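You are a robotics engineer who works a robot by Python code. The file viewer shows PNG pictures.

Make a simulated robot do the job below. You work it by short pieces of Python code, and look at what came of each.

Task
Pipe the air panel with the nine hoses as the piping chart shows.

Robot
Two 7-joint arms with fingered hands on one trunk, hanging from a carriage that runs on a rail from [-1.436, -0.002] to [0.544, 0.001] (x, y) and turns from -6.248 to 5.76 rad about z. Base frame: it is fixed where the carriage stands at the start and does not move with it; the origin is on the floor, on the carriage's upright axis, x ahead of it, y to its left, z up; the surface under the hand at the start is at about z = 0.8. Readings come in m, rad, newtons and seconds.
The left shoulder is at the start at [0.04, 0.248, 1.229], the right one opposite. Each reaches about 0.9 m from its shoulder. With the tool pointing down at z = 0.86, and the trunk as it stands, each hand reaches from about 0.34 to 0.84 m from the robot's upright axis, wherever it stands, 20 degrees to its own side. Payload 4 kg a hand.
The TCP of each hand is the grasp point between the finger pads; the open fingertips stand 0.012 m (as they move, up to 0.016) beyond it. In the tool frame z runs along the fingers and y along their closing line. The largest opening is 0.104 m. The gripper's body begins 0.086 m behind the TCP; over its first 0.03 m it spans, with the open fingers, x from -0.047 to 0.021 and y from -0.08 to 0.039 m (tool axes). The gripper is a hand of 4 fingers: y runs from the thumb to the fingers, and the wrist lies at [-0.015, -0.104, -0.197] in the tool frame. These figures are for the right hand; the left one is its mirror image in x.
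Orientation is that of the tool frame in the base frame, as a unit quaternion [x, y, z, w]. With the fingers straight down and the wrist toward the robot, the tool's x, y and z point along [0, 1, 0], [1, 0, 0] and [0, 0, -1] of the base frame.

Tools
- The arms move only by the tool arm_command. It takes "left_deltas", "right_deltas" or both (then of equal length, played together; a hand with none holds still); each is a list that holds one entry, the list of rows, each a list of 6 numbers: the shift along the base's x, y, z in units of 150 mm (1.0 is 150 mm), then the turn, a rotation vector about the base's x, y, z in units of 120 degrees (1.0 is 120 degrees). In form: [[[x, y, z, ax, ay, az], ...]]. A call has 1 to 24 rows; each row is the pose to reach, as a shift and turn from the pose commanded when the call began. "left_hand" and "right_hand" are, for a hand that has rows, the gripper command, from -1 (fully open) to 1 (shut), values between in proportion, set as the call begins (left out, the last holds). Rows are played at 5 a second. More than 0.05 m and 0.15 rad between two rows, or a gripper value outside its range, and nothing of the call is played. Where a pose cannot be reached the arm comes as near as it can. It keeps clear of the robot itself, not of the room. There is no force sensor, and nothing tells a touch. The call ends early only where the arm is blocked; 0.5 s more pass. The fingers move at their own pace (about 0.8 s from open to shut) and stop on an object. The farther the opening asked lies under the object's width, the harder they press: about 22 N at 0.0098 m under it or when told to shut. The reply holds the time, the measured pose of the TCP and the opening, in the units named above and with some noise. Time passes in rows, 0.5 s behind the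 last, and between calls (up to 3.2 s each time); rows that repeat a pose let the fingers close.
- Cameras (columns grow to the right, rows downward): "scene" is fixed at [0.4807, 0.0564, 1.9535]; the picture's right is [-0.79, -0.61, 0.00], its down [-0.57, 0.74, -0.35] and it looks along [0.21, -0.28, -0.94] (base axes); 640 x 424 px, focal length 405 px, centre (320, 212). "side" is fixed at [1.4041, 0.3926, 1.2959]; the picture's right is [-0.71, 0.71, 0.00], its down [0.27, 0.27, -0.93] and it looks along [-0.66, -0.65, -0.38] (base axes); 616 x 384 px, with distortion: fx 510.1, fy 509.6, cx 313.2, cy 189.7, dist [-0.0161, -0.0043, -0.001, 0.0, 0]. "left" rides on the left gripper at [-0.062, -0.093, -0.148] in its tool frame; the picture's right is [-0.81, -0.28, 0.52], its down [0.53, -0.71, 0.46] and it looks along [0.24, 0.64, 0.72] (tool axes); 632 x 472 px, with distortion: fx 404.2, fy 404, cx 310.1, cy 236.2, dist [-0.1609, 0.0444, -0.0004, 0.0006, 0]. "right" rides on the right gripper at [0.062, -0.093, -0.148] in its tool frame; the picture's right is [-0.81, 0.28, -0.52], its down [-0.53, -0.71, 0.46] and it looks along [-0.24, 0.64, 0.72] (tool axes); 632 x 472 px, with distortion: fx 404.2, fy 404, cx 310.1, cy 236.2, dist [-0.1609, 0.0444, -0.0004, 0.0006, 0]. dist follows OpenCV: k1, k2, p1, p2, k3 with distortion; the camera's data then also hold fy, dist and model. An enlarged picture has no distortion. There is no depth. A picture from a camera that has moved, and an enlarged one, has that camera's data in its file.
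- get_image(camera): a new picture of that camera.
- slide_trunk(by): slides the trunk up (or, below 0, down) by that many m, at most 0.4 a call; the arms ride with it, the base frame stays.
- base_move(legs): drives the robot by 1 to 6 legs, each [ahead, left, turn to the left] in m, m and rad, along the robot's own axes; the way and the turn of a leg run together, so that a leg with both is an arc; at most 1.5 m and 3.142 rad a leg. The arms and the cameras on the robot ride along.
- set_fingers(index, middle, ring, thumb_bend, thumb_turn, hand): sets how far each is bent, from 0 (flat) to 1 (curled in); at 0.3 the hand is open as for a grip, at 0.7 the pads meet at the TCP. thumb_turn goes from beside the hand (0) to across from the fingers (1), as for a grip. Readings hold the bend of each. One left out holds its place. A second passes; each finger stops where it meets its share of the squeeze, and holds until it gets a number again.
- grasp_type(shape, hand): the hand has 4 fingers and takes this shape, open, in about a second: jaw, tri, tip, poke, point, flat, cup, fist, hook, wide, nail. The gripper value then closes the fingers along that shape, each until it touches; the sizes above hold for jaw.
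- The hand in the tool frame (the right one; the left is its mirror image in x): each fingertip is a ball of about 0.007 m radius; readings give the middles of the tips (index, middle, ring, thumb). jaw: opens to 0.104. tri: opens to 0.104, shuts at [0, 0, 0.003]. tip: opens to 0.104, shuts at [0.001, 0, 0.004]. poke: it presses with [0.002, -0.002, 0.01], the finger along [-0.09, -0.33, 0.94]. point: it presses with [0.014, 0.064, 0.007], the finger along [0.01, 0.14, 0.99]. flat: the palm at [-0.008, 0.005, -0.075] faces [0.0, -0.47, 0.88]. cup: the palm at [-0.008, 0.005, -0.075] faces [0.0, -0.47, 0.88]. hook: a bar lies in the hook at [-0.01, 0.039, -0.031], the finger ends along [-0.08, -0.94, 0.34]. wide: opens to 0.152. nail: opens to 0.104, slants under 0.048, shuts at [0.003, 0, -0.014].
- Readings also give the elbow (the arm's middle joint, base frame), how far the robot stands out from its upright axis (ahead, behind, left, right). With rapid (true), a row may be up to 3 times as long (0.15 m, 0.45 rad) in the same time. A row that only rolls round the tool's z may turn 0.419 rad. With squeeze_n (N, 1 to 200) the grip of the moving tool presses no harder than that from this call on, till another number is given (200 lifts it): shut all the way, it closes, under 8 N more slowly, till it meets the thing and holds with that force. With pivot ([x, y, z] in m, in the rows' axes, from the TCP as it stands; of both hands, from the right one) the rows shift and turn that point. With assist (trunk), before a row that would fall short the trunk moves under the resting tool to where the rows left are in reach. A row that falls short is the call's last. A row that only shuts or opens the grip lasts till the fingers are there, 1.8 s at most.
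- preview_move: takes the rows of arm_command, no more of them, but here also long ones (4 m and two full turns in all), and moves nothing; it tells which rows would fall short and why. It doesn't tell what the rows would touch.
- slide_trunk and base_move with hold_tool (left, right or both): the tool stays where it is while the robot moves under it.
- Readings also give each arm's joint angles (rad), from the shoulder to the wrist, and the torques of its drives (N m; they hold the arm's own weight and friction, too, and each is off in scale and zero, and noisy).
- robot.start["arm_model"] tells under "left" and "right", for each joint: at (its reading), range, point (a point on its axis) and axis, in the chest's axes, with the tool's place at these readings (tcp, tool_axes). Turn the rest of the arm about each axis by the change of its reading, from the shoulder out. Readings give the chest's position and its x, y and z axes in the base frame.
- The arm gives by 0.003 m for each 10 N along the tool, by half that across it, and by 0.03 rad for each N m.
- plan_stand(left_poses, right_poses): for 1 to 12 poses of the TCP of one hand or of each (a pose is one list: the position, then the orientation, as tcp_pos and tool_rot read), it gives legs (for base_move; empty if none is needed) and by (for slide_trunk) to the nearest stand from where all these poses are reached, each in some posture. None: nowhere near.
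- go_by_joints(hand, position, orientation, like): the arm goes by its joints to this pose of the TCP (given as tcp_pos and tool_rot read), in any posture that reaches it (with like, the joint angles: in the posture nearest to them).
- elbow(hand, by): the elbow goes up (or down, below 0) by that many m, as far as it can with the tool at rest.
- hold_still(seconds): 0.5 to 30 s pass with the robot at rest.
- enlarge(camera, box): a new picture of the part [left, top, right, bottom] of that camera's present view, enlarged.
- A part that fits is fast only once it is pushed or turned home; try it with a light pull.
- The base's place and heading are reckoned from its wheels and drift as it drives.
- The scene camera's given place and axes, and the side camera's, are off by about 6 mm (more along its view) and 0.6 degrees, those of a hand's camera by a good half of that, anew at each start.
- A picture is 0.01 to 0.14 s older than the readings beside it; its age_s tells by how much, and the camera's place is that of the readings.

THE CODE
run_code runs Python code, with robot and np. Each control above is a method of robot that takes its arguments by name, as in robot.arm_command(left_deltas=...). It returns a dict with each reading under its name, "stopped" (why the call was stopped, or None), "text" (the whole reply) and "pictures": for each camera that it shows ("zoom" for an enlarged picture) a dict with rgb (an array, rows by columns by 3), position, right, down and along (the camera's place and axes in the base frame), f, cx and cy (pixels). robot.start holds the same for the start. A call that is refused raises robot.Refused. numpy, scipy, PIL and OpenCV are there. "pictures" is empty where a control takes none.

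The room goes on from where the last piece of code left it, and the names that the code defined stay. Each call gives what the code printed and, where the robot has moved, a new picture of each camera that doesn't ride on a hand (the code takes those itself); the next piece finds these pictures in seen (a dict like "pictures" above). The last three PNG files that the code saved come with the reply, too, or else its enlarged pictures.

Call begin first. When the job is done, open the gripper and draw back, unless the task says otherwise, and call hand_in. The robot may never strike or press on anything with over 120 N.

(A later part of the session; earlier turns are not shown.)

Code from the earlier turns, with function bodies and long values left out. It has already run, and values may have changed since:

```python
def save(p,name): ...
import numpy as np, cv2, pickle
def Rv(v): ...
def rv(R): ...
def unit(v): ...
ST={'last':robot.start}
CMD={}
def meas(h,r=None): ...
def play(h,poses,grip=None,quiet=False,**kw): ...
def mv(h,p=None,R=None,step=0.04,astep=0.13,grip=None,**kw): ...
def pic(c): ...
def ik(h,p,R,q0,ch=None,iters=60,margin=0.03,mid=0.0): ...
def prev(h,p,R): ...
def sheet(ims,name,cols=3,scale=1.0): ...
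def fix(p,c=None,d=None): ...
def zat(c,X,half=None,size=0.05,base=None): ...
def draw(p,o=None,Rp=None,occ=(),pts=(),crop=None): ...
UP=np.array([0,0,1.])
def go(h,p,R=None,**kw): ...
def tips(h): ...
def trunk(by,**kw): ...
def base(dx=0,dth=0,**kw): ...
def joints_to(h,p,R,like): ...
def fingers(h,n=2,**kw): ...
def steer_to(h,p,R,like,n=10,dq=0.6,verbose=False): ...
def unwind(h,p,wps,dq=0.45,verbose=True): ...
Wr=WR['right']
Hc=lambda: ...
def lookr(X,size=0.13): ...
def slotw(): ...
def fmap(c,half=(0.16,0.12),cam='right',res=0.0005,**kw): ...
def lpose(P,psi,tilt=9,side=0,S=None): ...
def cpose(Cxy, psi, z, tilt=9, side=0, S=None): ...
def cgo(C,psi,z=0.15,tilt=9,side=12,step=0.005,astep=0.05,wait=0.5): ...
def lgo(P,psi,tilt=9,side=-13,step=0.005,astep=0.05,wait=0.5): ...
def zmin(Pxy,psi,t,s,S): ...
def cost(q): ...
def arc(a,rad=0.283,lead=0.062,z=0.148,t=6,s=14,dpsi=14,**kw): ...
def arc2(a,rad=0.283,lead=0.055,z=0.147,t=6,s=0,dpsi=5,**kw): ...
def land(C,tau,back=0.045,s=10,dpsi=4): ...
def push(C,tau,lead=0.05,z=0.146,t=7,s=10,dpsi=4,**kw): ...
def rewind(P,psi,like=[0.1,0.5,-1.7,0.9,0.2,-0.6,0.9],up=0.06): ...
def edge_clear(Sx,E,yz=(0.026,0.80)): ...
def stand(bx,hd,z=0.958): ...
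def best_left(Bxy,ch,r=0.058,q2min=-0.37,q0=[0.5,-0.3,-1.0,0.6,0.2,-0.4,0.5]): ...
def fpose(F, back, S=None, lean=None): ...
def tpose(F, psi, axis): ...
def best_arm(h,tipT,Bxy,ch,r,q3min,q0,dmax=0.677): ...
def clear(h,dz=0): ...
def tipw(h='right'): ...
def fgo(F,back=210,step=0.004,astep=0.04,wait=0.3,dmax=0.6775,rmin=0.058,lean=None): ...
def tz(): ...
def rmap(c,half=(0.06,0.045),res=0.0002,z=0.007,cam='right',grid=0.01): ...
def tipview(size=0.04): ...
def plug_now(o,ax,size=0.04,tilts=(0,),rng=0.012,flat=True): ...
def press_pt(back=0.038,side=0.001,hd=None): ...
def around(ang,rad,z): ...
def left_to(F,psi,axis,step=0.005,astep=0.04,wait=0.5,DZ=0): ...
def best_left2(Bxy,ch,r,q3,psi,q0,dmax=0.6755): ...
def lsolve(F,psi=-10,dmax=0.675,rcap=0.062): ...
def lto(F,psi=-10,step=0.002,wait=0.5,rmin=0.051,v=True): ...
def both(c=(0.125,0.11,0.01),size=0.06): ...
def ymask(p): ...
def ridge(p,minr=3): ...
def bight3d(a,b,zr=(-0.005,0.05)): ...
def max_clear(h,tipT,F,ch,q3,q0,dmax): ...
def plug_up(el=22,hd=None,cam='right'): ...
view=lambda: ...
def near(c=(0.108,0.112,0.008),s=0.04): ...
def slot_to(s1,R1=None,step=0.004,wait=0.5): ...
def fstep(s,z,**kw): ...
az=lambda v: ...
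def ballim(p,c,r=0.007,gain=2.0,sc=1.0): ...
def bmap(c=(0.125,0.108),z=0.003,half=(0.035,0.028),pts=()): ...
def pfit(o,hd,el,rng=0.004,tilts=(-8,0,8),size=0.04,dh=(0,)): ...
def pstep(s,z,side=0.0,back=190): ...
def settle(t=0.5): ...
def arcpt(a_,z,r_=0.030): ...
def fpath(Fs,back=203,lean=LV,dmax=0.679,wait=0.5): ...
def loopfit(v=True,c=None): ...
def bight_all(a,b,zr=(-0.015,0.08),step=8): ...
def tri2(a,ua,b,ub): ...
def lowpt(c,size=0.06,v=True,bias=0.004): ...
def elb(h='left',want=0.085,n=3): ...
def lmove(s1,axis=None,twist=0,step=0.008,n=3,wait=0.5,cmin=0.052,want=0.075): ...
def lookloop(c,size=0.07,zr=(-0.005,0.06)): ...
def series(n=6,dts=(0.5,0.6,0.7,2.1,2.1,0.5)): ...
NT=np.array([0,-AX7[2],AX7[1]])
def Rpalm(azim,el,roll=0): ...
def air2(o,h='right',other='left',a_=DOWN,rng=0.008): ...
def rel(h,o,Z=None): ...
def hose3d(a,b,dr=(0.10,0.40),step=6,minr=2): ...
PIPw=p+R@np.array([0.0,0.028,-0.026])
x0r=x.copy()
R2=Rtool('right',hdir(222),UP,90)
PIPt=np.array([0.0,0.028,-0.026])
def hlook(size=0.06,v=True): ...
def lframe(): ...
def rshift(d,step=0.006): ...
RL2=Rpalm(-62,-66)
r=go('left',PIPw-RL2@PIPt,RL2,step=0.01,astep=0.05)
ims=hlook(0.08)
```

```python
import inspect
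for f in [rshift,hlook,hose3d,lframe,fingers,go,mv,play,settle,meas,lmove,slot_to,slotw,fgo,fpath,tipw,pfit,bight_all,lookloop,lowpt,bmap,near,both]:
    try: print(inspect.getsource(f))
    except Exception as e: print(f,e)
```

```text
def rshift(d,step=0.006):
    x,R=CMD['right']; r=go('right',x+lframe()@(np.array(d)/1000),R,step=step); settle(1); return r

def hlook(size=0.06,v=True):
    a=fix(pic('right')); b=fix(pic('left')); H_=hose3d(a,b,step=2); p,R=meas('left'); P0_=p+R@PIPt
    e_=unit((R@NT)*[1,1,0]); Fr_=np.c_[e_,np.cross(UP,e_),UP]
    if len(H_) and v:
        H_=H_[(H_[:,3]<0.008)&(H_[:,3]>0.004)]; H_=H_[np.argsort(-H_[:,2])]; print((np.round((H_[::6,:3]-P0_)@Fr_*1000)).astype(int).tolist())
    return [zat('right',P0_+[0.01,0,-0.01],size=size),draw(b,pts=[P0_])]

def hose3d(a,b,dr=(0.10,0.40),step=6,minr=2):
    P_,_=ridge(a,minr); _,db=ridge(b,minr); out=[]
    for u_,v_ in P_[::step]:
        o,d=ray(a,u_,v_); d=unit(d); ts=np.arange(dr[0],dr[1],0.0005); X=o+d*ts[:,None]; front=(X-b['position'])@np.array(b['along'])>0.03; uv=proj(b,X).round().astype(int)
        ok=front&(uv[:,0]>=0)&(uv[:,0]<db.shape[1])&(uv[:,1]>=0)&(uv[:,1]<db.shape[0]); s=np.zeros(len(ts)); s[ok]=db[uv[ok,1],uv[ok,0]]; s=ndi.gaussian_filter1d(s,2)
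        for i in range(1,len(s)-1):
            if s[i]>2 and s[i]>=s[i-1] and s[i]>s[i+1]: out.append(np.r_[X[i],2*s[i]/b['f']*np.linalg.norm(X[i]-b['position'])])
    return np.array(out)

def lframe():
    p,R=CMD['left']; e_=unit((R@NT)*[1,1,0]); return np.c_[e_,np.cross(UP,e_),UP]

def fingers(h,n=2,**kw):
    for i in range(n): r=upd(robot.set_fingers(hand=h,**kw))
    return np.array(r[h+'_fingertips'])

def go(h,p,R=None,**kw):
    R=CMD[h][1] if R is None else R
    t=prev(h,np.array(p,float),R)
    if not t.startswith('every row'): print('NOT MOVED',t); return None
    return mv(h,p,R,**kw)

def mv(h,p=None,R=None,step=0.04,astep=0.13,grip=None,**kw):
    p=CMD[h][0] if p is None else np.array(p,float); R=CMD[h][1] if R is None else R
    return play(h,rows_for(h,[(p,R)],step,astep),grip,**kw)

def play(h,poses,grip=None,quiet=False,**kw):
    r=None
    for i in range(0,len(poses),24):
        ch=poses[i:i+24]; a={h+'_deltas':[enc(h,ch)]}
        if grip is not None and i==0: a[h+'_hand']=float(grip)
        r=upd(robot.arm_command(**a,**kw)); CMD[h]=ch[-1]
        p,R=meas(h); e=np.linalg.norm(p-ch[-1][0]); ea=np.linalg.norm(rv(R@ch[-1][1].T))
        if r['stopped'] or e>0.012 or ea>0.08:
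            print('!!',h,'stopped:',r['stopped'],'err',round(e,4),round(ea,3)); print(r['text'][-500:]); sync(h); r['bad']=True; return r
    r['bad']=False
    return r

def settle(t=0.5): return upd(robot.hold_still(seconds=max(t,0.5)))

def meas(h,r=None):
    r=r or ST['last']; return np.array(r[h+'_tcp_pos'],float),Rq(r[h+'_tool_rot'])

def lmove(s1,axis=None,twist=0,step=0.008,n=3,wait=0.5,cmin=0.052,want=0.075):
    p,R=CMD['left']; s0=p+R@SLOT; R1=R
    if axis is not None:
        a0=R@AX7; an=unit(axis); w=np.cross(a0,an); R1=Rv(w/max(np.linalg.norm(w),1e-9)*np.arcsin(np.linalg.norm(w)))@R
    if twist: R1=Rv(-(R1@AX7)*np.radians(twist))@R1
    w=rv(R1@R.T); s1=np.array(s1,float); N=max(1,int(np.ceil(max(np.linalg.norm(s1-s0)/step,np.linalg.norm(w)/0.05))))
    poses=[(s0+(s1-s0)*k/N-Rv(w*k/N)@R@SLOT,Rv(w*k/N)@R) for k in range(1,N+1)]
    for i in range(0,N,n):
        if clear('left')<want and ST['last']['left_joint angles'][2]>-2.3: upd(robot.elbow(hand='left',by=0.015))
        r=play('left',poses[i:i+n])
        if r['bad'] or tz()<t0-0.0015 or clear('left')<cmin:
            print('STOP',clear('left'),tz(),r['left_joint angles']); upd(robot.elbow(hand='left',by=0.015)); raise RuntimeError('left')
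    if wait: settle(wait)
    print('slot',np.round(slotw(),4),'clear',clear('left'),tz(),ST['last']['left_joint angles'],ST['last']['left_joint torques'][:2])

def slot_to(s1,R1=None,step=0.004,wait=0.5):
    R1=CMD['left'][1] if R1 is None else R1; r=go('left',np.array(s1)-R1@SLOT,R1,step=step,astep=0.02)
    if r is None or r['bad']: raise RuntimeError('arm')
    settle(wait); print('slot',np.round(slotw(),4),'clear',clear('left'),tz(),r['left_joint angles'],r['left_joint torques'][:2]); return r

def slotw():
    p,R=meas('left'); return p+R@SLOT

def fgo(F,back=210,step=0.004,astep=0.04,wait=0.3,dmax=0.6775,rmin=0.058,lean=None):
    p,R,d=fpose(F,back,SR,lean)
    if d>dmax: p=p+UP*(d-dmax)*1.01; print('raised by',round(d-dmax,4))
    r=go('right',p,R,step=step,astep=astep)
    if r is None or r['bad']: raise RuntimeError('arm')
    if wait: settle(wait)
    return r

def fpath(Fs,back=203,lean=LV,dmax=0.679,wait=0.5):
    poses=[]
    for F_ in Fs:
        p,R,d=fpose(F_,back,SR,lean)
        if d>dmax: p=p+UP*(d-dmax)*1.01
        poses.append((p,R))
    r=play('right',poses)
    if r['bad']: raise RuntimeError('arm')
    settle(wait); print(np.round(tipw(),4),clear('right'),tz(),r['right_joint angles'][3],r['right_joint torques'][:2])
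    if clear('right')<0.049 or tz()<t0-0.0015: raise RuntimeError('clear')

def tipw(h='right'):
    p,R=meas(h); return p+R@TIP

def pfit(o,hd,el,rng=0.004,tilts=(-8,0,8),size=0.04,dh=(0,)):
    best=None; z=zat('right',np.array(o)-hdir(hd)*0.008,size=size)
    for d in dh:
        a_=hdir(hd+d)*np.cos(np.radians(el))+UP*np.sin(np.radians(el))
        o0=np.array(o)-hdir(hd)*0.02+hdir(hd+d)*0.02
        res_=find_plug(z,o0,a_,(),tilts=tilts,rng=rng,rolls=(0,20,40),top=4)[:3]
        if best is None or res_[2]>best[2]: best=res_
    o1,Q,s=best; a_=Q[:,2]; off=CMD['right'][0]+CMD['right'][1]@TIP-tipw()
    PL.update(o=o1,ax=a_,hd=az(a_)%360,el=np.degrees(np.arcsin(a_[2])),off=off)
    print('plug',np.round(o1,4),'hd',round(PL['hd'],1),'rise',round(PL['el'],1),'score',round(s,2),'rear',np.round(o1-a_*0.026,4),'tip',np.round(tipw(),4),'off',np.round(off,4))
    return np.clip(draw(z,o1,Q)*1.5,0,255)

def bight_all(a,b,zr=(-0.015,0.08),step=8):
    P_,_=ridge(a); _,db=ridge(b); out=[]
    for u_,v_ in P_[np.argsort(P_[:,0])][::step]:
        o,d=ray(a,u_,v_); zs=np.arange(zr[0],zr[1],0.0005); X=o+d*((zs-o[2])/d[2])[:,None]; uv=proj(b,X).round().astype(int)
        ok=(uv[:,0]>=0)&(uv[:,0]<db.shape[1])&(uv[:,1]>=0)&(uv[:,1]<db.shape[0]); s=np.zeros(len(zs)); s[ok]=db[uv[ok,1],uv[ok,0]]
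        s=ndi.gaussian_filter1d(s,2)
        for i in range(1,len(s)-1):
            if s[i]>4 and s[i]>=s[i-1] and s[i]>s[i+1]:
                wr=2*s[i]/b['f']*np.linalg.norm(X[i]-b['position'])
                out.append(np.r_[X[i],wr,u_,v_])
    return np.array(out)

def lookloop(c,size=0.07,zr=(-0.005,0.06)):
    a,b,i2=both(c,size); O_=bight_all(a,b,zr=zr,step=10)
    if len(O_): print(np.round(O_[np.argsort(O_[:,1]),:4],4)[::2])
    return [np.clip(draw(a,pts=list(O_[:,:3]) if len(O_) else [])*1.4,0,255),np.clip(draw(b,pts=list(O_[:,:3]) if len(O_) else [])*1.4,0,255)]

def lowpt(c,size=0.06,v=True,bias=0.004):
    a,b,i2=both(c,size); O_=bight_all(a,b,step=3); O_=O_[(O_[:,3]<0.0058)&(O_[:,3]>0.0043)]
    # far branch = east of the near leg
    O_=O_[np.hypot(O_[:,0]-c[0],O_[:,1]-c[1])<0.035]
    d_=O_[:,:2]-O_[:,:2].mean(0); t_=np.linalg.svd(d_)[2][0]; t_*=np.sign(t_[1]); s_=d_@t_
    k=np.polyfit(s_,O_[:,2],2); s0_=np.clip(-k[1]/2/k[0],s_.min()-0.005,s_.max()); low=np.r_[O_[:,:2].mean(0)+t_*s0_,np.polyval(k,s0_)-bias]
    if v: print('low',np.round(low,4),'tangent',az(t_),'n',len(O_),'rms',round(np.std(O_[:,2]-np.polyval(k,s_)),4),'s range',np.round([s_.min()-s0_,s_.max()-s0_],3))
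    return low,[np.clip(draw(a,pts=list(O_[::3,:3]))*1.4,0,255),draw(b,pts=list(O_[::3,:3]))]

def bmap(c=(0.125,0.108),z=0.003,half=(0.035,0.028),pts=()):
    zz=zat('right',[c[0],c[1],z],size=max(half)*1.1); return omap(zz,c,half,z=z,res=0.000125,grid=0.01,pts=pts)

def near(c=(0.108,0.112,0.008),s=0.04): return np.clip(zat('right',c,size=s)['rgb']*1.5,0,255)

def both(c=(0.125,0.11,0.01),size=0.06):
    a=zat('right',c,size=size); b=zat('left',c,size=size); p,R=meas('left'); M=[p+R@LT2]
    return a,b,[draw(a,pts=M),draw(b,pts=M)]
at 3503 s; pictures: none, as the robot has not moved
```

```python
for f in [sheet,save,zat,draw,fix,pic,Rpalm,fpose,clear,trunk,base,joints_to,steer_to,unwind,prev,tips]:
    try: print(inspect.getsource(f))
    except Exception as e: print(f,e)
settle(0.5)
im=hlook()
sheet(im)
```

```text
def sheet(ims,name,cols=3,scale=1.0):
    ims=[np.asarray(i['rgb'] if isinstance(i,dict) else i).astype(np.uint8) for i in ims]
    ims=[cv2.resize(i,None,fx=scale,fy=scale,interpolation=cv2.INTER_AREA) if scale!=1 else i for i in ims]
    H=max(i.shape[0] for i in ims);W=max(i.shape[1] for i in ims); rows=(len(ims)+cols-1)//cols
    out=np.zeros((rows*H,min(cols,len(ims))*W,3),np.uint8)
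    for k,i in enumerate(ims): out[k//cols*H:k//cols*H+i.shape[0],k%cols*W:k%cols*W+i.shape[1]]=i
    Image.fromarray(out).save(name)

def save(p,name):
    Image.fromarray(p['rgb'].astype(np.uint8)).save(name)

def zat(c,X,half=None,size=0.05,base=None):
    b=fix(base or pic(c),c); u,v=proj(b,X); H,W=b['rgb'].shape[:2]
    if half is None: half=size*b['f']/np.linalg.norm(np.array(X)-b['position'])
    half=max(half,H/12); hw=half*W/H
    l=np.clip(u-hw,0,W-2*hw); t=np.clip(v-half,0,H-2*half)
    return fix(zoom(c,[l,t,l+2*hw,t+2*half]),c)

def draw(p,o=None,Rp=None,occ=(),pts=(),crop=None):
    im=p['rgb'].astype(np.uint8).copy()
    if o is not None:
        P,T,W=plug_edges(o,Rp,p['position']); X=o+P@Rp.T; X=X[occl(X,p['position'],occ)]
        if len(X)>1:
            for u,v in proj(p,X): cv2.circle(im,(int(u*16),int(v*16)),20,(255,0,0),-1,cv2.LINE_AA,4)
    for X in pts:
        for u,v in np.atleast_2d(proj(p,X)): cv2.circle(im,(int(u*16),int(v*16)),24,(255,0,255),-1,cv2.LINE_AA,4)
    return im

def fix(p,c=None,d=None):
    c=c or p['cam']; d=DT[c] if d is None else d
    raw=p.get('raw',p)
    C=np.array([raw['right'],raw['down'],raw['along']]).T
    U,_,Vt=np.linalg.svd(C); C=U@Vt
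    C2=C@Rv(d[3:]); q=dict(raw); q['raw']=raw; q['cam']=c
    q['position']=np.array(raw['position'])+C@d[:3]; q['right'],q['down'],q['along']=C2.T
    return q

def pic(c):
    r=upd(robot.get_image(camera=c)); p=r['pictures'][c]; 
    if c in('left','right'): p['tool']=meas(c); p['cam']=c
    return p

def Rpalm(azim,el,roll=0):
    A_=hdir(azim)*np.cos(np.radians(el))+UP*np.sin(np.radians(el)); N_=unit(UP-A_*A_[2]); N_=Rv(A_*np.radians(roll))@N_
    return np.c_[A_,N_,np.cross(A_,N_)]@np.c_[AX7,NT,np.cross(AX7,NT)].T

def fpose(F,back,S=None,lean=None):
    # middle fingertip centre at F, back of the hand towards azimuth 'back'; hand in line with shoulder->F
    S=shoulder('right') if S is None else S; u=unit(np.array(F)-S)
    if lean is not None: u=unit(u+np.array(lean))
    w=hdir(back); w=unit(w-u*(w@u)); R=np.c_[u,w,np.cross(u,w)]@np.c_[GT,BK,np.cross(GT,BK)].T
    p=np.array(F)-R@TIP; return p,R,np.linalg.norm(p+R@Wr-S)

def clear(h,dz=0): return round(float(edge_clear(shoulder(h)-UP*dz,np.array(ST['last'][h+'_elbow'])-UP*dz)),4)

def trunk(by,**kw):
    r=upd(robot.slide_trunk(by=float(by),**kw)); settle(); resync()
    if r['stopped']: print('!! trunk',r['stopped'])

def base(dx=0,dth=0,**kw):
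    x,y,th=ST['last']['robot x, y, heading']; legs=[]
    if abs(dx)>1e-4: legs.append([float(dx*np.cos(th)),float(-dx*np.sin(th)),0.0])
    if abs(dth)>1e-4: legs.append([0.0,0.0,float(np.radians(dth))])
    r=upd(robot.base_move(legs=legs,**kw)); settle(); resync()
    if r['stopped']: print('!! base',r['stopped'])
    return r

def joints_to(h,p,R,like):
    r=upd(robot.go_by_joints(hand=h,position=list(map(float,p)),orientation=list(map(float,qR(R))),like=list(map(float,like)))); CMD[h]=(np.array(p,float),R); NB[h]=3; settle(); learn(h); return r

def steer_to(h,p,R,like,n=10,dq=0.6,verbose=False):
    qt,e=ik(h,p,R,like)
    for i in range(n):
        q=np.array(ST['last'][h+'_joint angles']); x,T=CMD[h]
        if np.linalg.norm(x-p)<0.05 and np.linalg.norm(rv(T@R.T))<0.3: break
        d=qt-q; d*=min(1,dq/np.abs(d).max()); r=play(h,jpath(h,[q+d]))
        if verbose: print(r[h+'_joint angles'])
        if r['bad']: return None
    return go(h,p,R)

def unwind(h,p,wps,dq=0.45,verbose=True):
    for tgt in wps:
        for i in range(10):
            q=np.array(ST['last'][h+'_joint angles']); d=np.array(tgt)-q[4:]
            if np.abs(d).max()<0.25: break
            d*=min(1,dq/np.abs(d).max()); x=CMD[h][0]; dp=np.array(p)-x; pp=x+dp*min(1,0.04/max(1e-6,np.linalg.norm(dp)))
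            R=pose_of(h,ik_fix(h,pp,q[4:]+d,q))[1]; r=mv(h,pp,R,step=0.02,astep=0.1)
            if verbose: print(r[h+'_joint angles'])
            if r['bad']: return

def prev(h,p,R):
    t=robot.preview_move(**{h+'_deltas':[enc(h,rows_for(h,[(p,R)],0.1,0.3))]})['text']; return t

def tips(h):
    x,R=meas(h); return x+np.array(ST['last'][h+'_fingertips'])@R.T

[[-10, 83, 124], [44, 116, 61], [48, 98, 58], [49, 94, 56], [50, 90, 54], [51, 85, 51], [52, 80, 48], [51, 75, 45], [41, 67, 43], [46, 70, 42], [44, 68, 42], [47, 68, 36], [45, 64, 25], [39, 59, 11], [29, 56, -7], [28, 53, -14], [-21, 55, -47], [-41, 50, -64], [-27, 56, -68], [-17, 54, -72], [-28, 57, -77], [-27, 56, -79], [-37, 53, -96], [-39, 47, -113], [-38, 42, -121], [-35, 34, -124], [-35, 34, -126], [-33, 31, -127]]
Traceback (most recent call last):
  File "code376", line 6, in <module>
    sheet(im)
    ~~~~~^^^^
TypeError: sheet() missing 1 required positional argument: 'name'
at 3504 s; pictures: scene, side, 4822_zoom.png
```

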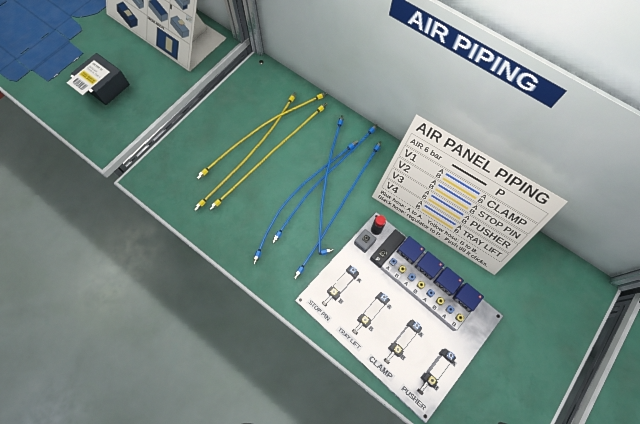

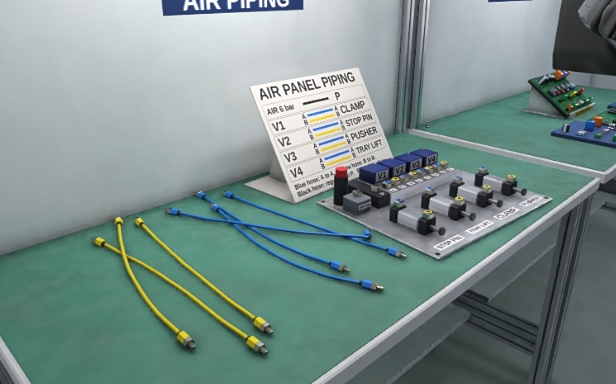

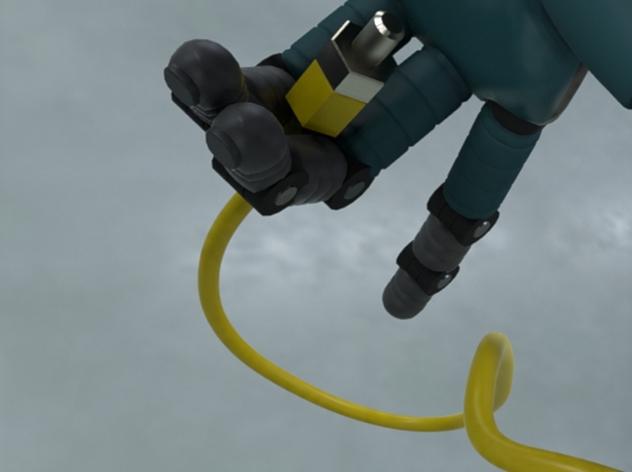

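```python
rshift((18,-20,0))
im=hlook(size=0.08)
sheet(im+[pic('right')],'a.png',cols=3)
print(ST['last']['left_finger bends'] if 'left_finger bends' in ST['last'] else [k for k in ST['last'] if 'left' in k])
```

```text
[[66, 80, 58], [67, 74, 55], [68, 70, 52], [69, 65, 50], [62, 54, 48], [65, 56, 47], [59, 51, 47], [58, 50, 46], [70, 59, 45], [69, 55, 42], [67, 51, 39], [63, 49, 38], [59, 47, 36], [73, 52, 34], [73, 50, 32], [42, 42, 25], [66, 41, 13], [26, 39, 1], [58, 36, -5], [52, 32, -19], [40, 35, -36], [-20, 46, -78], [-11, 49, -84], [-19, 35, -91], [-19, 44, -98], [-17, 42, -116], [-15, 35, -125], [-13, 27, -130]]
['left_tcp_pos', 'left_tool_rot', 'left_opening', 'left_shape', 'left_bend', 'left_fingertips', 'left_joint angles', 'left_joint torques', 'left_elbow', 'trunk travel left (down, up)']
at 3506 s; pictures: scene, side, a.png
```

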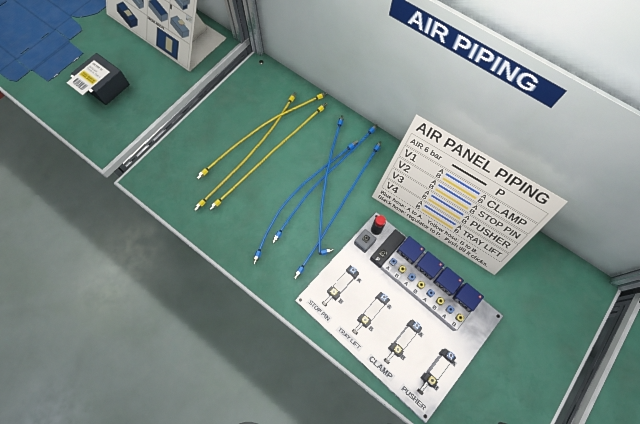

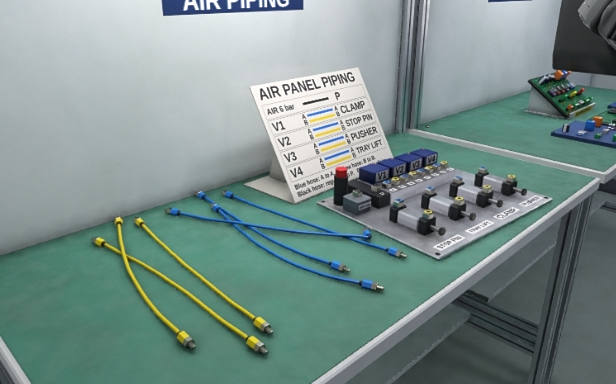

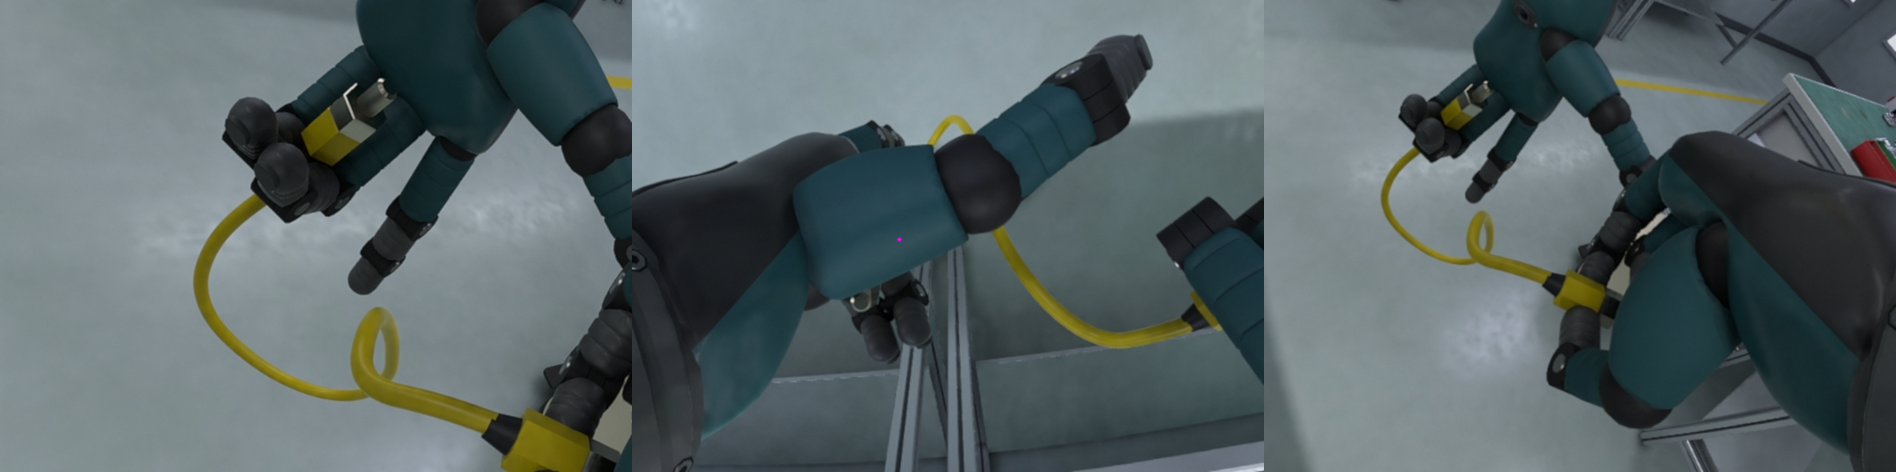

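```python
def rrot(axis_l,deg,piv_l,d=(0,0,0),step=0.006):
    Fr=lframe(); p,R=CMD['left']; P0=p+R@PIPt; piv=P0+Fr@(np.array(piv_l)/1000)
    W=Rv(Fr@unit(axis_l)*np.radians(deg)); x,T=CMD['right']
    r=go('right',piv+W@(x-piv)+Fr@(np.array(d)/1000),W@T,step=step,astep=0.04); settle(1); return r
def rloc():
    Fr=lframe(); p,R=CMD['left']; P0=p+R@PIPt; return np.round((CMD['right'][0]-P0)@Fr*1000)
rrot((1,0,0),-15,(58,36,-5),d=(0,-15,5))
print(rloc(),ST['last']['right_joint angles'])
im=hlook(size=0.08)
sheet(im+[pic('right')],'a.png',cols=3)
```

```text
[ 59. 101.  32.] [1.023, 1.119, -1.433, 2.257, -2.18, 0.717, -2.468]
[[11, 82, 105], [13, 80, 103], [57, 61, 56], [56, 57, 56], [60, 68, 55], [61, 71, 54], [61, 72, 54], [61, 100, 53], [66, 80, 50], [66, 78, 50], [66, 73, 49], [66, 71, 48], [68, 78, 47], [67, 64, 46], [70, 77, 45], [68, 58, 45], [61, 49, 43], [72, 74, 43], [72, 73, 43], [73, 73, 42], [74, 68, 40], [76, 62, 37], [76, 56, 35], [73, 48, 30], [37, 39, 20], [30, 39, 19], [66, 41, 17], [39, 37, 12], [36, 36, 3], [51, 34, -9], [-16, 51, -49], [-17, 51, -65], [-25, 52, -76], [-32, 46, -87], [-29, 34, -89], [-27, 29, -89], [-26, 26, -90], [-28, 48, -105], [-29, 40, -118], [-28, 34, -123], [-21, 15, -125], [-21, 16, -126]]
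at 3509 s; pictures: scene, side, a.png
```

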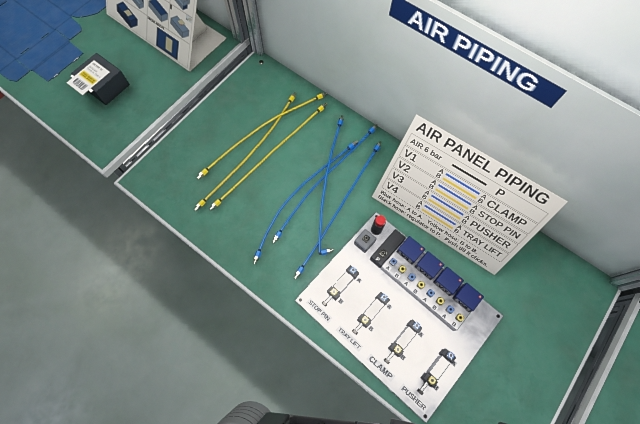

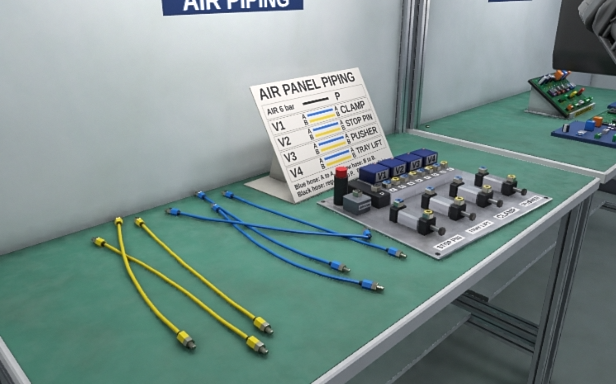

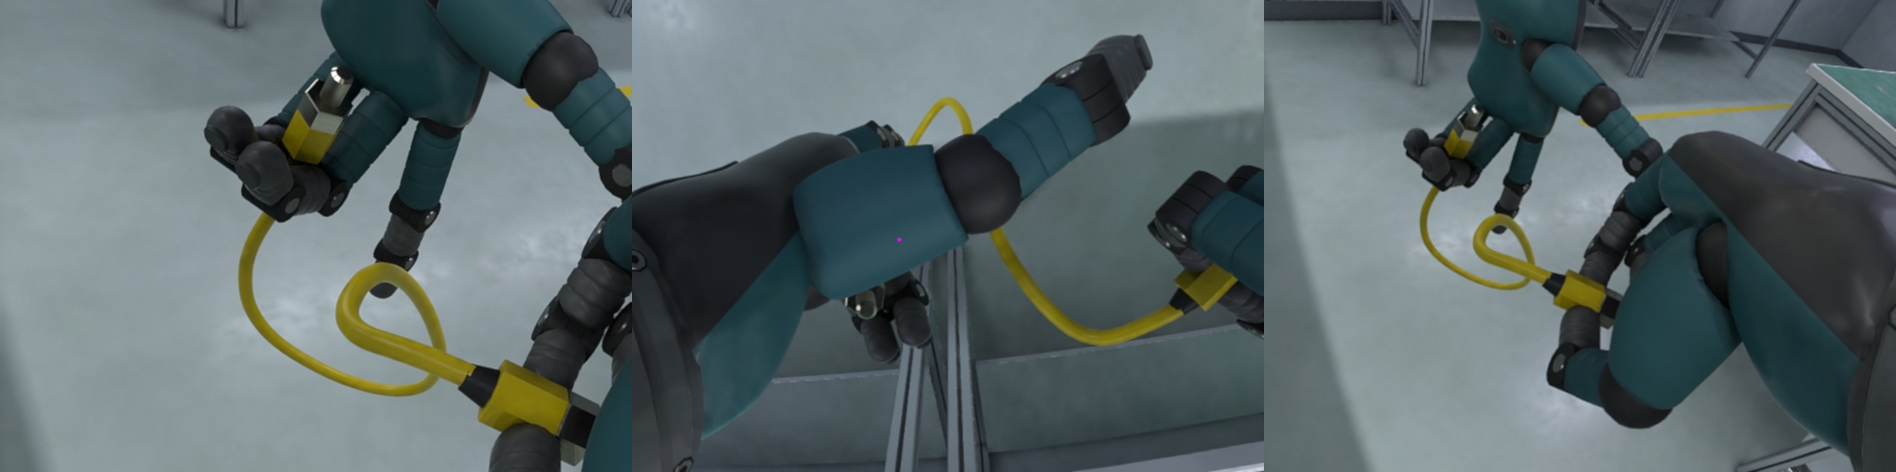

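```python
def loc(X):
    p,R=CMD['left']; return np.round((np.array(X)-(p+R@PIPt))@lframe()*1000)
print('left tips',loc(tips('left')).tolist()); print('right tips',loc(tips('right')).tolist())
p,R=CMD['left']
for nm,t in dict(open=(-0.006,0.059,0.003),half=(-0.006,0.033,0.010),shut=(-0.006,0.007,0.004),tcp=(0,0,0)).items(): print(nm,loc(p+R@np.array(t)))
print('rcam',loc(pic('right')['position']),'lcam',loc(pic('left')['position']))
rshift((22,0,0)); rshift((0,-45,0))
print(rloc(),ST['last']['right_joint angles'])
im=hlook(size=0.08)
sheet(im+[pic('right')],'a.png',cols=3)
```

```text
left tips [[-30.0, 14.0, -60.0], [28.0, -10.0, 29.0], [25.0, -24.0, 32.0], [-22.0, 101.0, 52.0]]
right tips [[50.0, 99.0, 47.0], [59.0, 124.0, 88.0], [57.0, 142.0, 89.0], [73.0, 105.0, 48.0]]
open [ 10.   6. -41.]
half [ 29.   6. -22.]
shut [36.  6.  4.]
tcp [36.  0. 12.]
rcam [163. 103. 183.] lcam [-48.  62. 166.]
[81. 56. 32.] [0.963, 1.068, -1.424, 2.36, -2.363, 0.806, -2.293]
[[88, 35, 51], [89, 32, 50], [86, 15, 50], [85, 13, 49], [89, 25, 48], [90, 21, 48], [90, 24, 48], [92, 24, 47], [93, 25, 46], [81, 5, 45], [95, 28, 44], [96, 29, 43], [97, 30, 42], [78, 2, 41], [84, 2, 39], [75, 0, 37], [103, 9, 34], [100, 4, 34], [106, 15, 33], [107, 16, 33], [109, 30, 33], [109, 25, 33], [109, 24, 32], [73, -2, 32], [75, -3, 29], [89, -7, 25], [87, -8, 23], [71, -6, 18], [67, -6, 9], [51, -1, 4], [60, -6, -1], [47, 1, -6], [52, -2, -11], [48, 0, -14], [45, 2, -17], [70, -12, -23], [69, -12, -26], [40, 7, -30], [67, -11, -36], [63, -9, -48], [59, -6, -61], [54, -1, -76]]
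at 3515 s; pictures: scene, side, a.png
```

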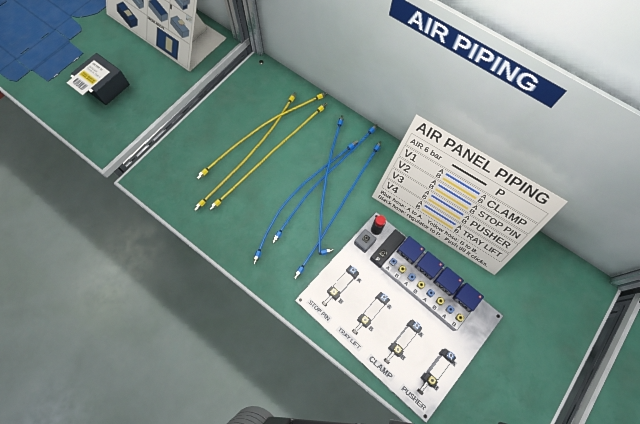

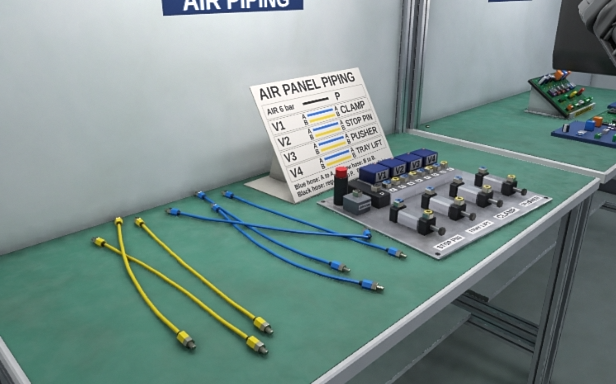

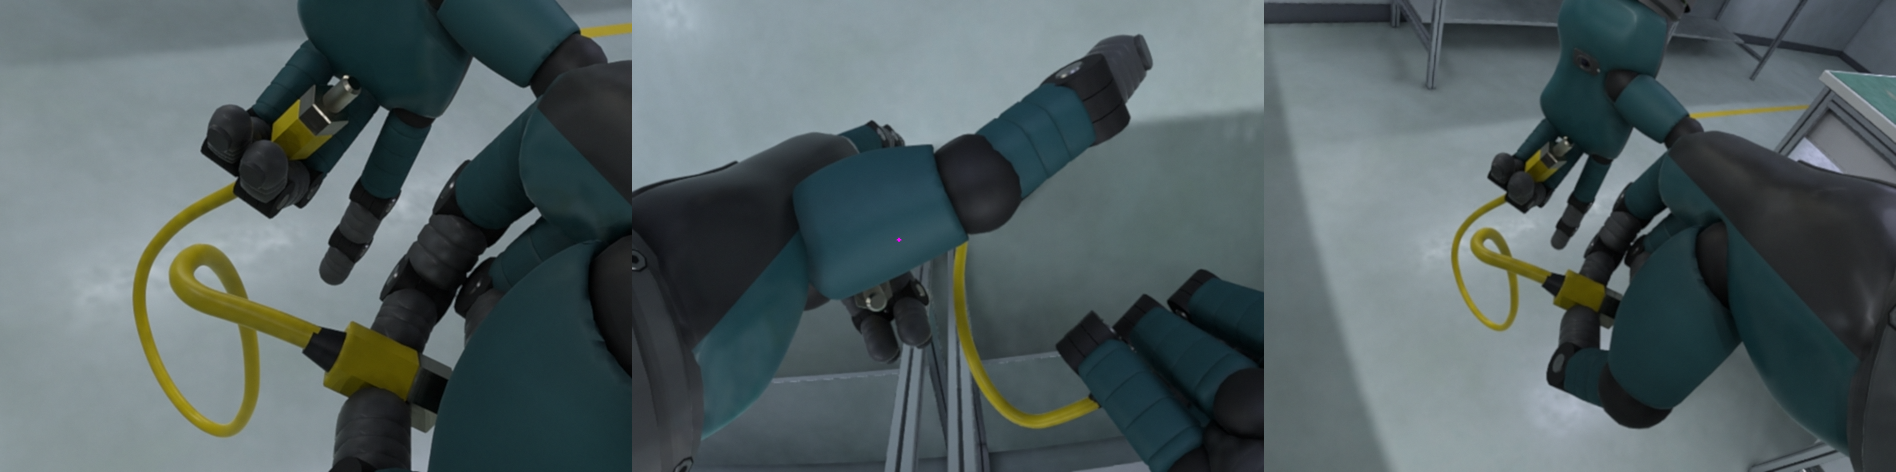

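```python
def fr2(t,k):
    t=unit(t); k=unit(np.array(k,float)-t*(t@np.array(k,float))); return np.c_[t,k,np.cross(t,k)]
Fr=lframe(); p,R=CMD['left']; P0=p+R@PIPt
t_=np.array([-0.05,-1,0.1]); k_=np.array([-0.62,0.08,-0.78]); kink=np.array([82,-4,40.])
x,T=CMD['right']; KT=T.T@(P0+Fr@kink/1000-x); print(KT)
for tt,kk in [((-1,0,0),(0,-0.2,-1)),((-0.9,-0.4,0),(0,-0.2,-1)),((-0.9,-0.4,-0.3),(0,-0.2,-1)),((-0.7,-0.7,-0.3),(0,-0.2,-1)),((-0.9,-0.4,0),(0,0,-1))]:
    W=Fr@fr2(tt,kk)@fr2(t_,k_).T@Fr.T; T1=W@T; x1=P0+Fr@np.array([55,10,48])/1000-T1@KT
    q,e=ik('right',x1,T1,ST['last']['right_joint angles'])
    print(tt,kk,np.round(np.degrees(np.linalg.norm(rv(W)))),'tcp',loc(x1),'z',np.round(T1[:,2]@Fr,2),'wrist',loc(x1+T1@Wr),np.round(q,2),np.round(e,4),prev('right',x1,T1)[:150])
print('left wrist',loc(p+R@(Wr*[-1,1,1])))
```

```text
[0.0586 0.0141 0.0079]
(-1, 0, 0) (0, -0.2, -1) 96.0 tcp [116.  11.  44.] z [-0.16 -0.77 -0.62] wrist [192.  96. 236.] [ 0.71  0.91 -1.17  2.44 -2.25  1.37 -0.71] 0.0 every row is in reach
right fingertips at the last pose, as now bent (base frame): [[0.02, 0.333, 0.955], [0.054, 0.327, 0.988], [0.067, 0.313, 0.987]
(-0.9, -0.4, 0) (0, -0.2, -1) 77.0 tcp [110.  35.  44.] z [ 0.16 -0.76 -0.63] wrist [146. 141. 238.] [ 0.9   0.96 -1.24  2.29 -1.94  1.26 -1.26] 0.0 every row is in reach
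right fingertips at the last pose, as now bent (base frame): [[0.033, 0.354, 0.955], [0.067, 0.361, 0.989], [0.084, 0.354, 0.988
(-0.9, -0.4, -0.3) (0, -0.2, -1) 85.0 tcp [109.  35.  62.] z [ 0.34 -0.69 -0.64] wrist [ 89. 119. 268.] [ 1.    0.77 -1.22  2.14 -1.75  1.61 -1.18] 0.0 every row is in reach
right fingertips at the last pose, as now bent (base frame): [[0.031, 0.355, 0.972], [0.057, 0.37, 1.009], [0.073, 0.363, 1.014]
(-0.7, -0.7, -0.3) (0, -0.2, -1) 69.0 tcp [96. 52. 62.] z [ 0.55 -0.5  -0.67] wrist [ 53. 118. 271.] [ 1.12  0.7  -1.31  2.02 -1.71  1.65 -1.59] 0.0 every row is in reach
right fingertips at the last pose, as now bent (base frame): [[0.035, 0.376, 0.972], [0.053, 0.397, 1.011], [0.07, 0.397, 1.016]
(-0.9, -0.4, 0) (0, 0, -1) 72.0 tcp [110.  36.  44.] z [ 0.11 -0.64 -0.76] wrist [160. 109. 250.] [ 0.88  0.9  -1.23  2.36 -2.14  1.42 -1.18] 0.0 every row is in reach
right fingertips at the last pose, as now bent (base frame): [[0.033, 0.354, 0.959], [0.063, 0.356, 0.996], [0.08, 0.349, 0.997]
left wrist [-86. -15. 199.]
at 3515 s; pictures: scene, side
```

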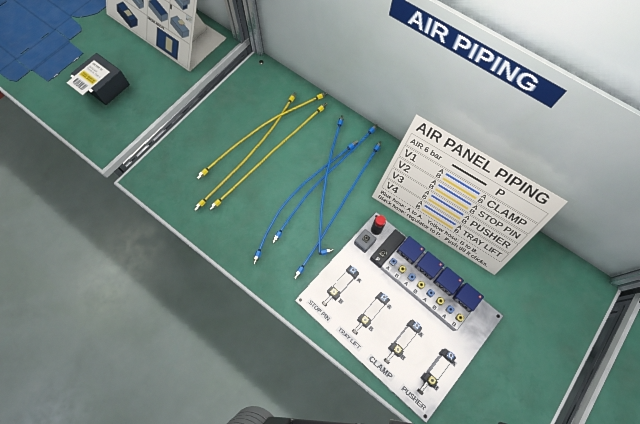

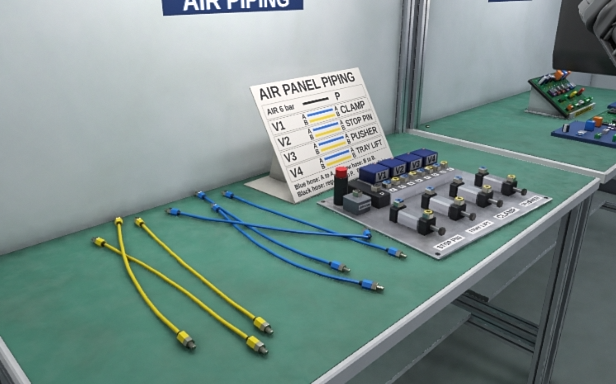

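```python
W=Fr@fr2((-0.9,-0.4,0),(0,-0.2,-1))@fr2(t_,k_).T@Fr.T; w=rv(W); x,T=CMD['right']; k0=x+T@KT; k1=P0+Fr@np.array([72,12,48])/1000
N=26; poses=[(k0+(k1-k0)*i/N-Rv(w*i/N)@T@KT,Rv(w*i/N)@T) for i in range(1,N+1)]
print(prev('right',*poses[-1])[:60])
r=play('right',poses); settle(1.5)
print(rloc(),ST['last']['right_joint angles'],ST['last']['right_opening'])
im=hlook(size=0.08)
sheet(im+[pic('right')],'a.png',cols=3)
```

```text
every row is in reach
right fingertips at the last pose, as 
[127.  37.  44.] [0.915, 1.019, -1.283, 2.347, -1.932, 1.23, -1.251] 0.0071
[[70, 48, 92], [73, 55, 88], [64, 40, 87], [63, 38, 86], [61, 35, 84], [58, 31, 82], [55, 27, 80], [77, 33, 74], [78, 28, 69], [79, 24, 65], [117, 41, 62], [118, 40, 62], [106, 33, 58], [102, 30, 57], [99, 27, 56], [95, 24, 56], [53, 27, 54], [82, 17, 53], [83, 16, 51], [54, 28, 50], [53, 29, 46], [77, 16, 43], [75, 18, 39], [72, 20, 35], [71, 21, 32], [69, 24, 28], [67, 25, 24], [53, 34, 20], [65, 28, 17], [96, 11, 12], [97, 11, 7], [54, 37, 2], [55, 38, -3], [59, 37, -8], [55, 40, -13], [56, 41, -20], [56, 42, -30], [55, 47, -56]]
at 3523 s; pictures: scene, side, a.png
```

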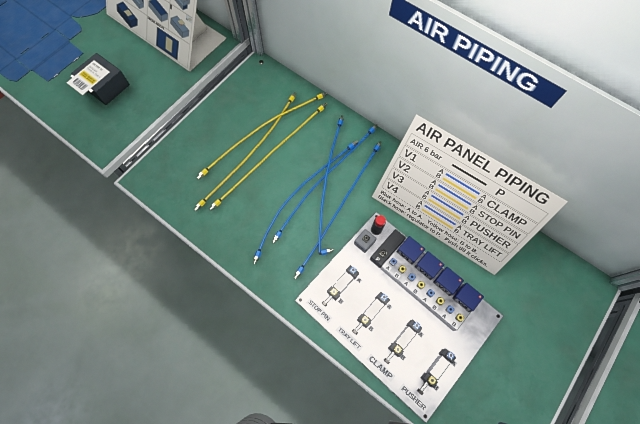

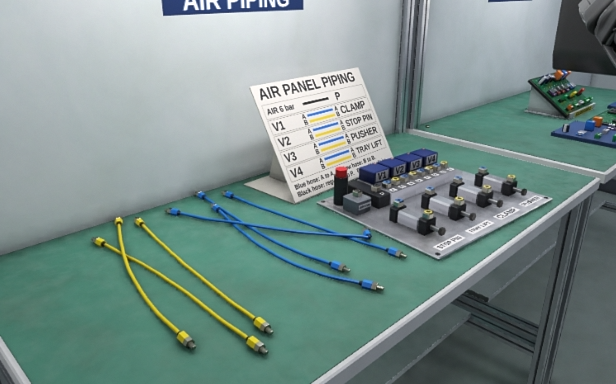

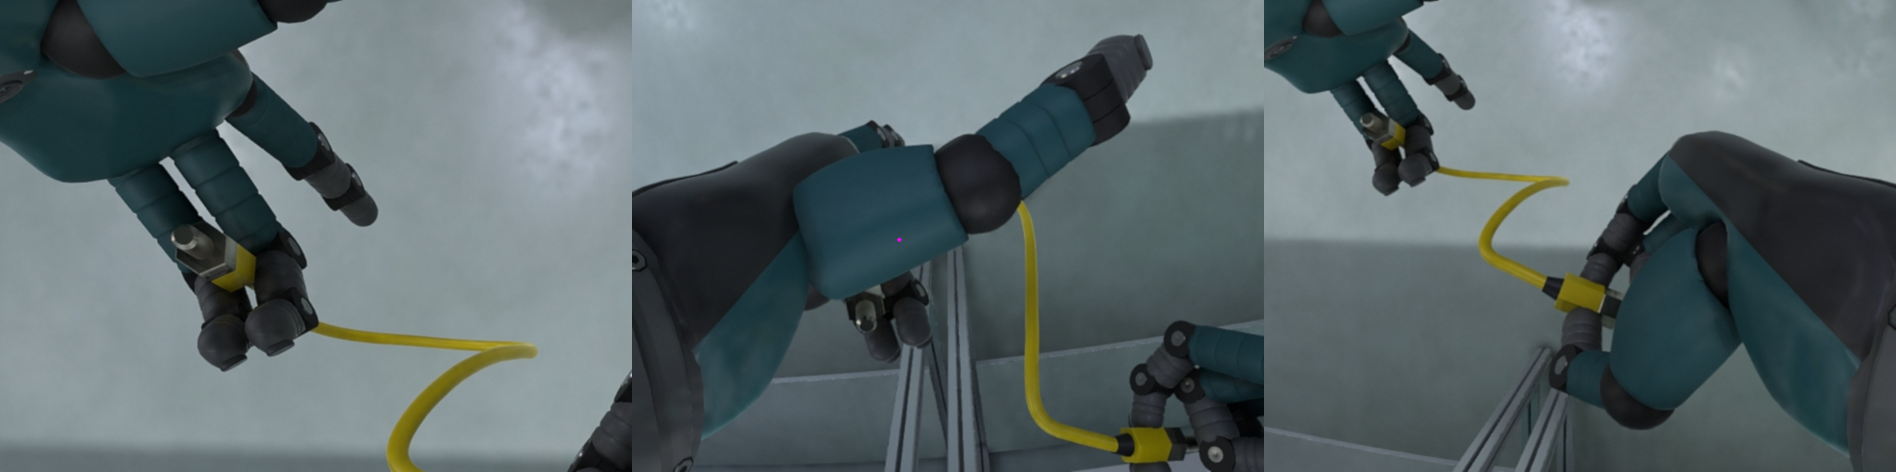

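```python
q0=np.array(ST['last']['right_joint angles'])
def Rtz(tt,zz):
    X_=unit(Fr@np.array(tt,float)); Z_=Fr@np.array(zz,float); Z_=unit(Z_-X_*(X_@Z_)); return np.c_[X_,np.cross(Z_,X_),Z_]
print(np.round(CMD['right'][1].T@Fr,2))
BT=np.array([0.025,0.0,-0.014])
for tt,zz in [((0,0,-1),(-0.7,-0.7,0)),((0.35,-0.35,-0.87),(-0.7,-0.7,0)),((0.35,-0.35,-0.87),(-0.4,-0.9,0)),((0.3,-0.5,-0.8),(-0.9,-0.4,0)),((0,-0.5,-0.87),(-1,0,0)),((0.5,0,-0.87),(0,-1,0))]:
    T1=Rtz(tt,zz); x1=P0+Fr@np.array([55,10,35])/1000-T1@BT
    q,e=ik('right',x1,T1,q0)
    print(tt,zz,'ang',np.round(np.degrees(np.linalg.norm(rv(T1@CMD['right'][1].T)))),'tcp',loc(x1),'wrist',loc(x1+T1@Wr),'cam',loc(x1+T1@np.array([0.062,-0.093,-0.148])),np.round(q,2),np.round(e,4),prev('right',x1,T1)[:100])
print([ (j['range']) for j in robot.start['arm_model']['right']['joints']] if 'joints' in robot.start['arm_model']['right'] else robot.start['arm_model']['right'].keys())
```

```text
[[-0.84 -0.45  0.32]
 [-0.53  0.48 -0.7 ]
 [ 0.16 -0.76 -0.63]]
(0, 0, -1) (-0.7, -0.7, 0) ang 144.0 tcp [45.  0. 60.] wrist [111. 213.  75.] cam [ 84. 171.  -2.] [ 0.57  0.85 -1.13  1.83 -0.55  0.96 -0.24] 0.0 every row is in reach
right fingertips at the last pose, as now bent (base frame): [[-0.025, 0.366, 
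(0.35, -0.35, -0.87) (-0.7, -0.7, 0) ang 168.0 tcp [36.  9. 57.] wrist [106. 218.  18.] cam [106. 149. -43.] [ 0.54  0.78 -1.18  1.66 -0.19  1.1  -0.12] 0.0 every row is in reach
right fingertips at the last pose, as now bent (base frame): [[-0.021, 0.377, 
(0.35, -0.35, -0.87) (-0.4, -0.9, 0) ang 159.0 tcp [40.  7. 59.] wrist [ 44. 220.  -8.] cam [ 57. 146. -62.] [ 0.68  0.6  -1.27  1.36 -0.19  1.52 -0.13] 0.0 every row is in reach
right fingertips at the last pose, as now bent (base frame): [[-0.019, 0.376, 
(0.3, -0.5, -0.8) (-0.9, -0.4, 0) ang 177.0 tcp [35. 16. 54.] wrist [172. 189.  17.] cam [155. 120. -42.] [ 1.08  0.97 -1.68  1.87 -2.83 -0.73 -2.97] 0.1384 right hand would fall short: row 3, 4, 5, 6, 7, 8, 9, 10, 11 (row 3: joint 4 at its end (1 is at the
(0, -0.5, -0.87) (-1, 0, 0) ang 172.0 tcp [41. 22. 57.] wrist [238. 120.  18.] cam [189.  72. -43.] [ 2.09 -0.37 -2.54  2.42 -2.83  1.98 -1.26] 0.1966 right hand would fall short: row 3, 4, 5, 6, 7, 8, 9, 10, 11 (row 3: joint 4 at its end (1 is at the
(0.5, 0, -0.87) (0, -1, 0) ang 151.0 tcp [43. -4. 57.] wrist [-55. 193.  18.] cam [ -7. 144. -43.] [ 1.07  0.34 -1.73  1.01 -0.1   1.9  -0.02] 0.0002 every row is in reach
right fingertips at the last pose, as now bent (base frame): [[-0.023, 0.377, 
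dict_keys(['at', 'range', 'point', 'axis', 'slides', 'tcp', 'tool_axes'])
at 3526 s; pictures: scene, side
```

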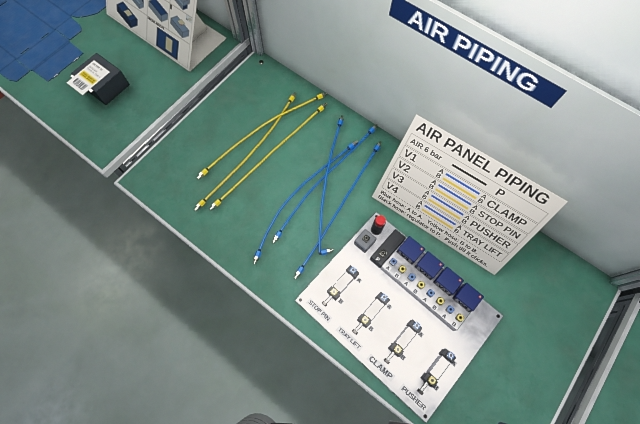

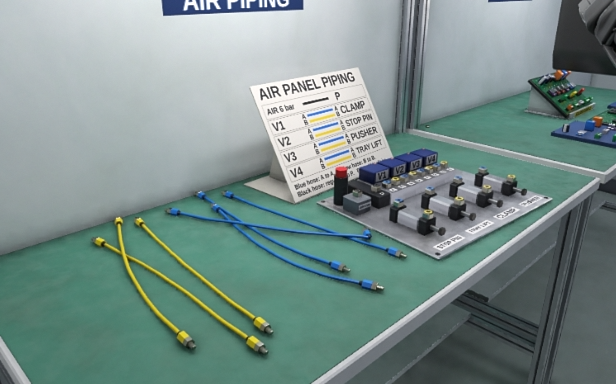

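```python
HF=CMD['left'][1].T@lframe(); Fr0=lframe().copy()
def lframe(): return CMD['left'][1]@HF
def hlook(size=0.06,v=True,top=60):
    a=fix(pic('right')); b=fix(pic('left')); H_=hose3d(a,b,step=2); p,R=meas('left'); P0_=p+R@PIPt
    if len(H_) and v:
        H_=H_[(H_[:,3]<0.008)&(H_[:,3]>0.004)]; L_=(H_[:,:3]-P0_)@lframe()*1000; L_=L_[L_[:,2]<top]; L_=L_[np.argsort(-L_[:,2])]; print(np.round(L_[::5]).astype(int).tolist())
    return [zat('right',P0_+[0.01,0,-0.01],size=size),draw(b,pts=[P0_])]
def lrot(axis_w,deg,n=None):
    p,R=CMD['left']; P0_=p+R@PIPt; N=n or int(np.ceil(abs(deg)/2)); w=unit(axis_w)*np.radians(deg)
    poses=[(P0_-Rv(w*i/N)@R@PIPt,Rv(w*i/N)@R) for i in range(1,N+1)]
    t=prev('left',*poses[-1])
    if not t.startswith('every'): print(t); return
    r=play('left',poses); settle(1); print(r['left_joint angles'])
lrot(Fr0[:,0],25)
print(rloc(),loc(tips('left')).tolist(),ST['last']['left_bend'])
im=hlook(size=0.08)
sheet(im+[pic('right')],'a.png',cols=3)
```

```text
[1.292, 0.709, -1.716, 1.808, -1.346, 0.946, -1.897]
[127.  52.  24.] [[-31.0, 14.0, -58.0], [27.0, -10.0, 30.0], [25.0, -24.0, 32.0], [-23.0, 101.0, 53.0]] [0.0, 0.8, 0.8, 0.41, 0.04]
[[83, 67, 60], [87, 49, 53], [106, 60, 48], [107, 61, 47], [92, 37, 41], [96, 40, 39], [101, 45, 39], [96, 38, 39], [103, 47, 38], [107, 51, 37], [90, 29, 33], [87, 28, 32], [85, 27, 30], [95, 27, 28], [81, 27, 25], [98, 25, 22], [78, 28, 18], [102, 23, 15], [103, 22, 11], [105, 21, 8], [107, 21, 5], [112, 20, 2], [110, 20, 1], [71, 30, -3], [69, 30, -13], [67, 30, -21], [67, 30, -25], [116, 17, -29], [124, 15, -31], [125, 14, -35], [48, 33, -38], [65, 30, -41], [49, 32, -48], [65, 30, -52], [50, 30, -59], [64, 28, -75]]
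at 3534 s; pictures: scene, side, a.png
```

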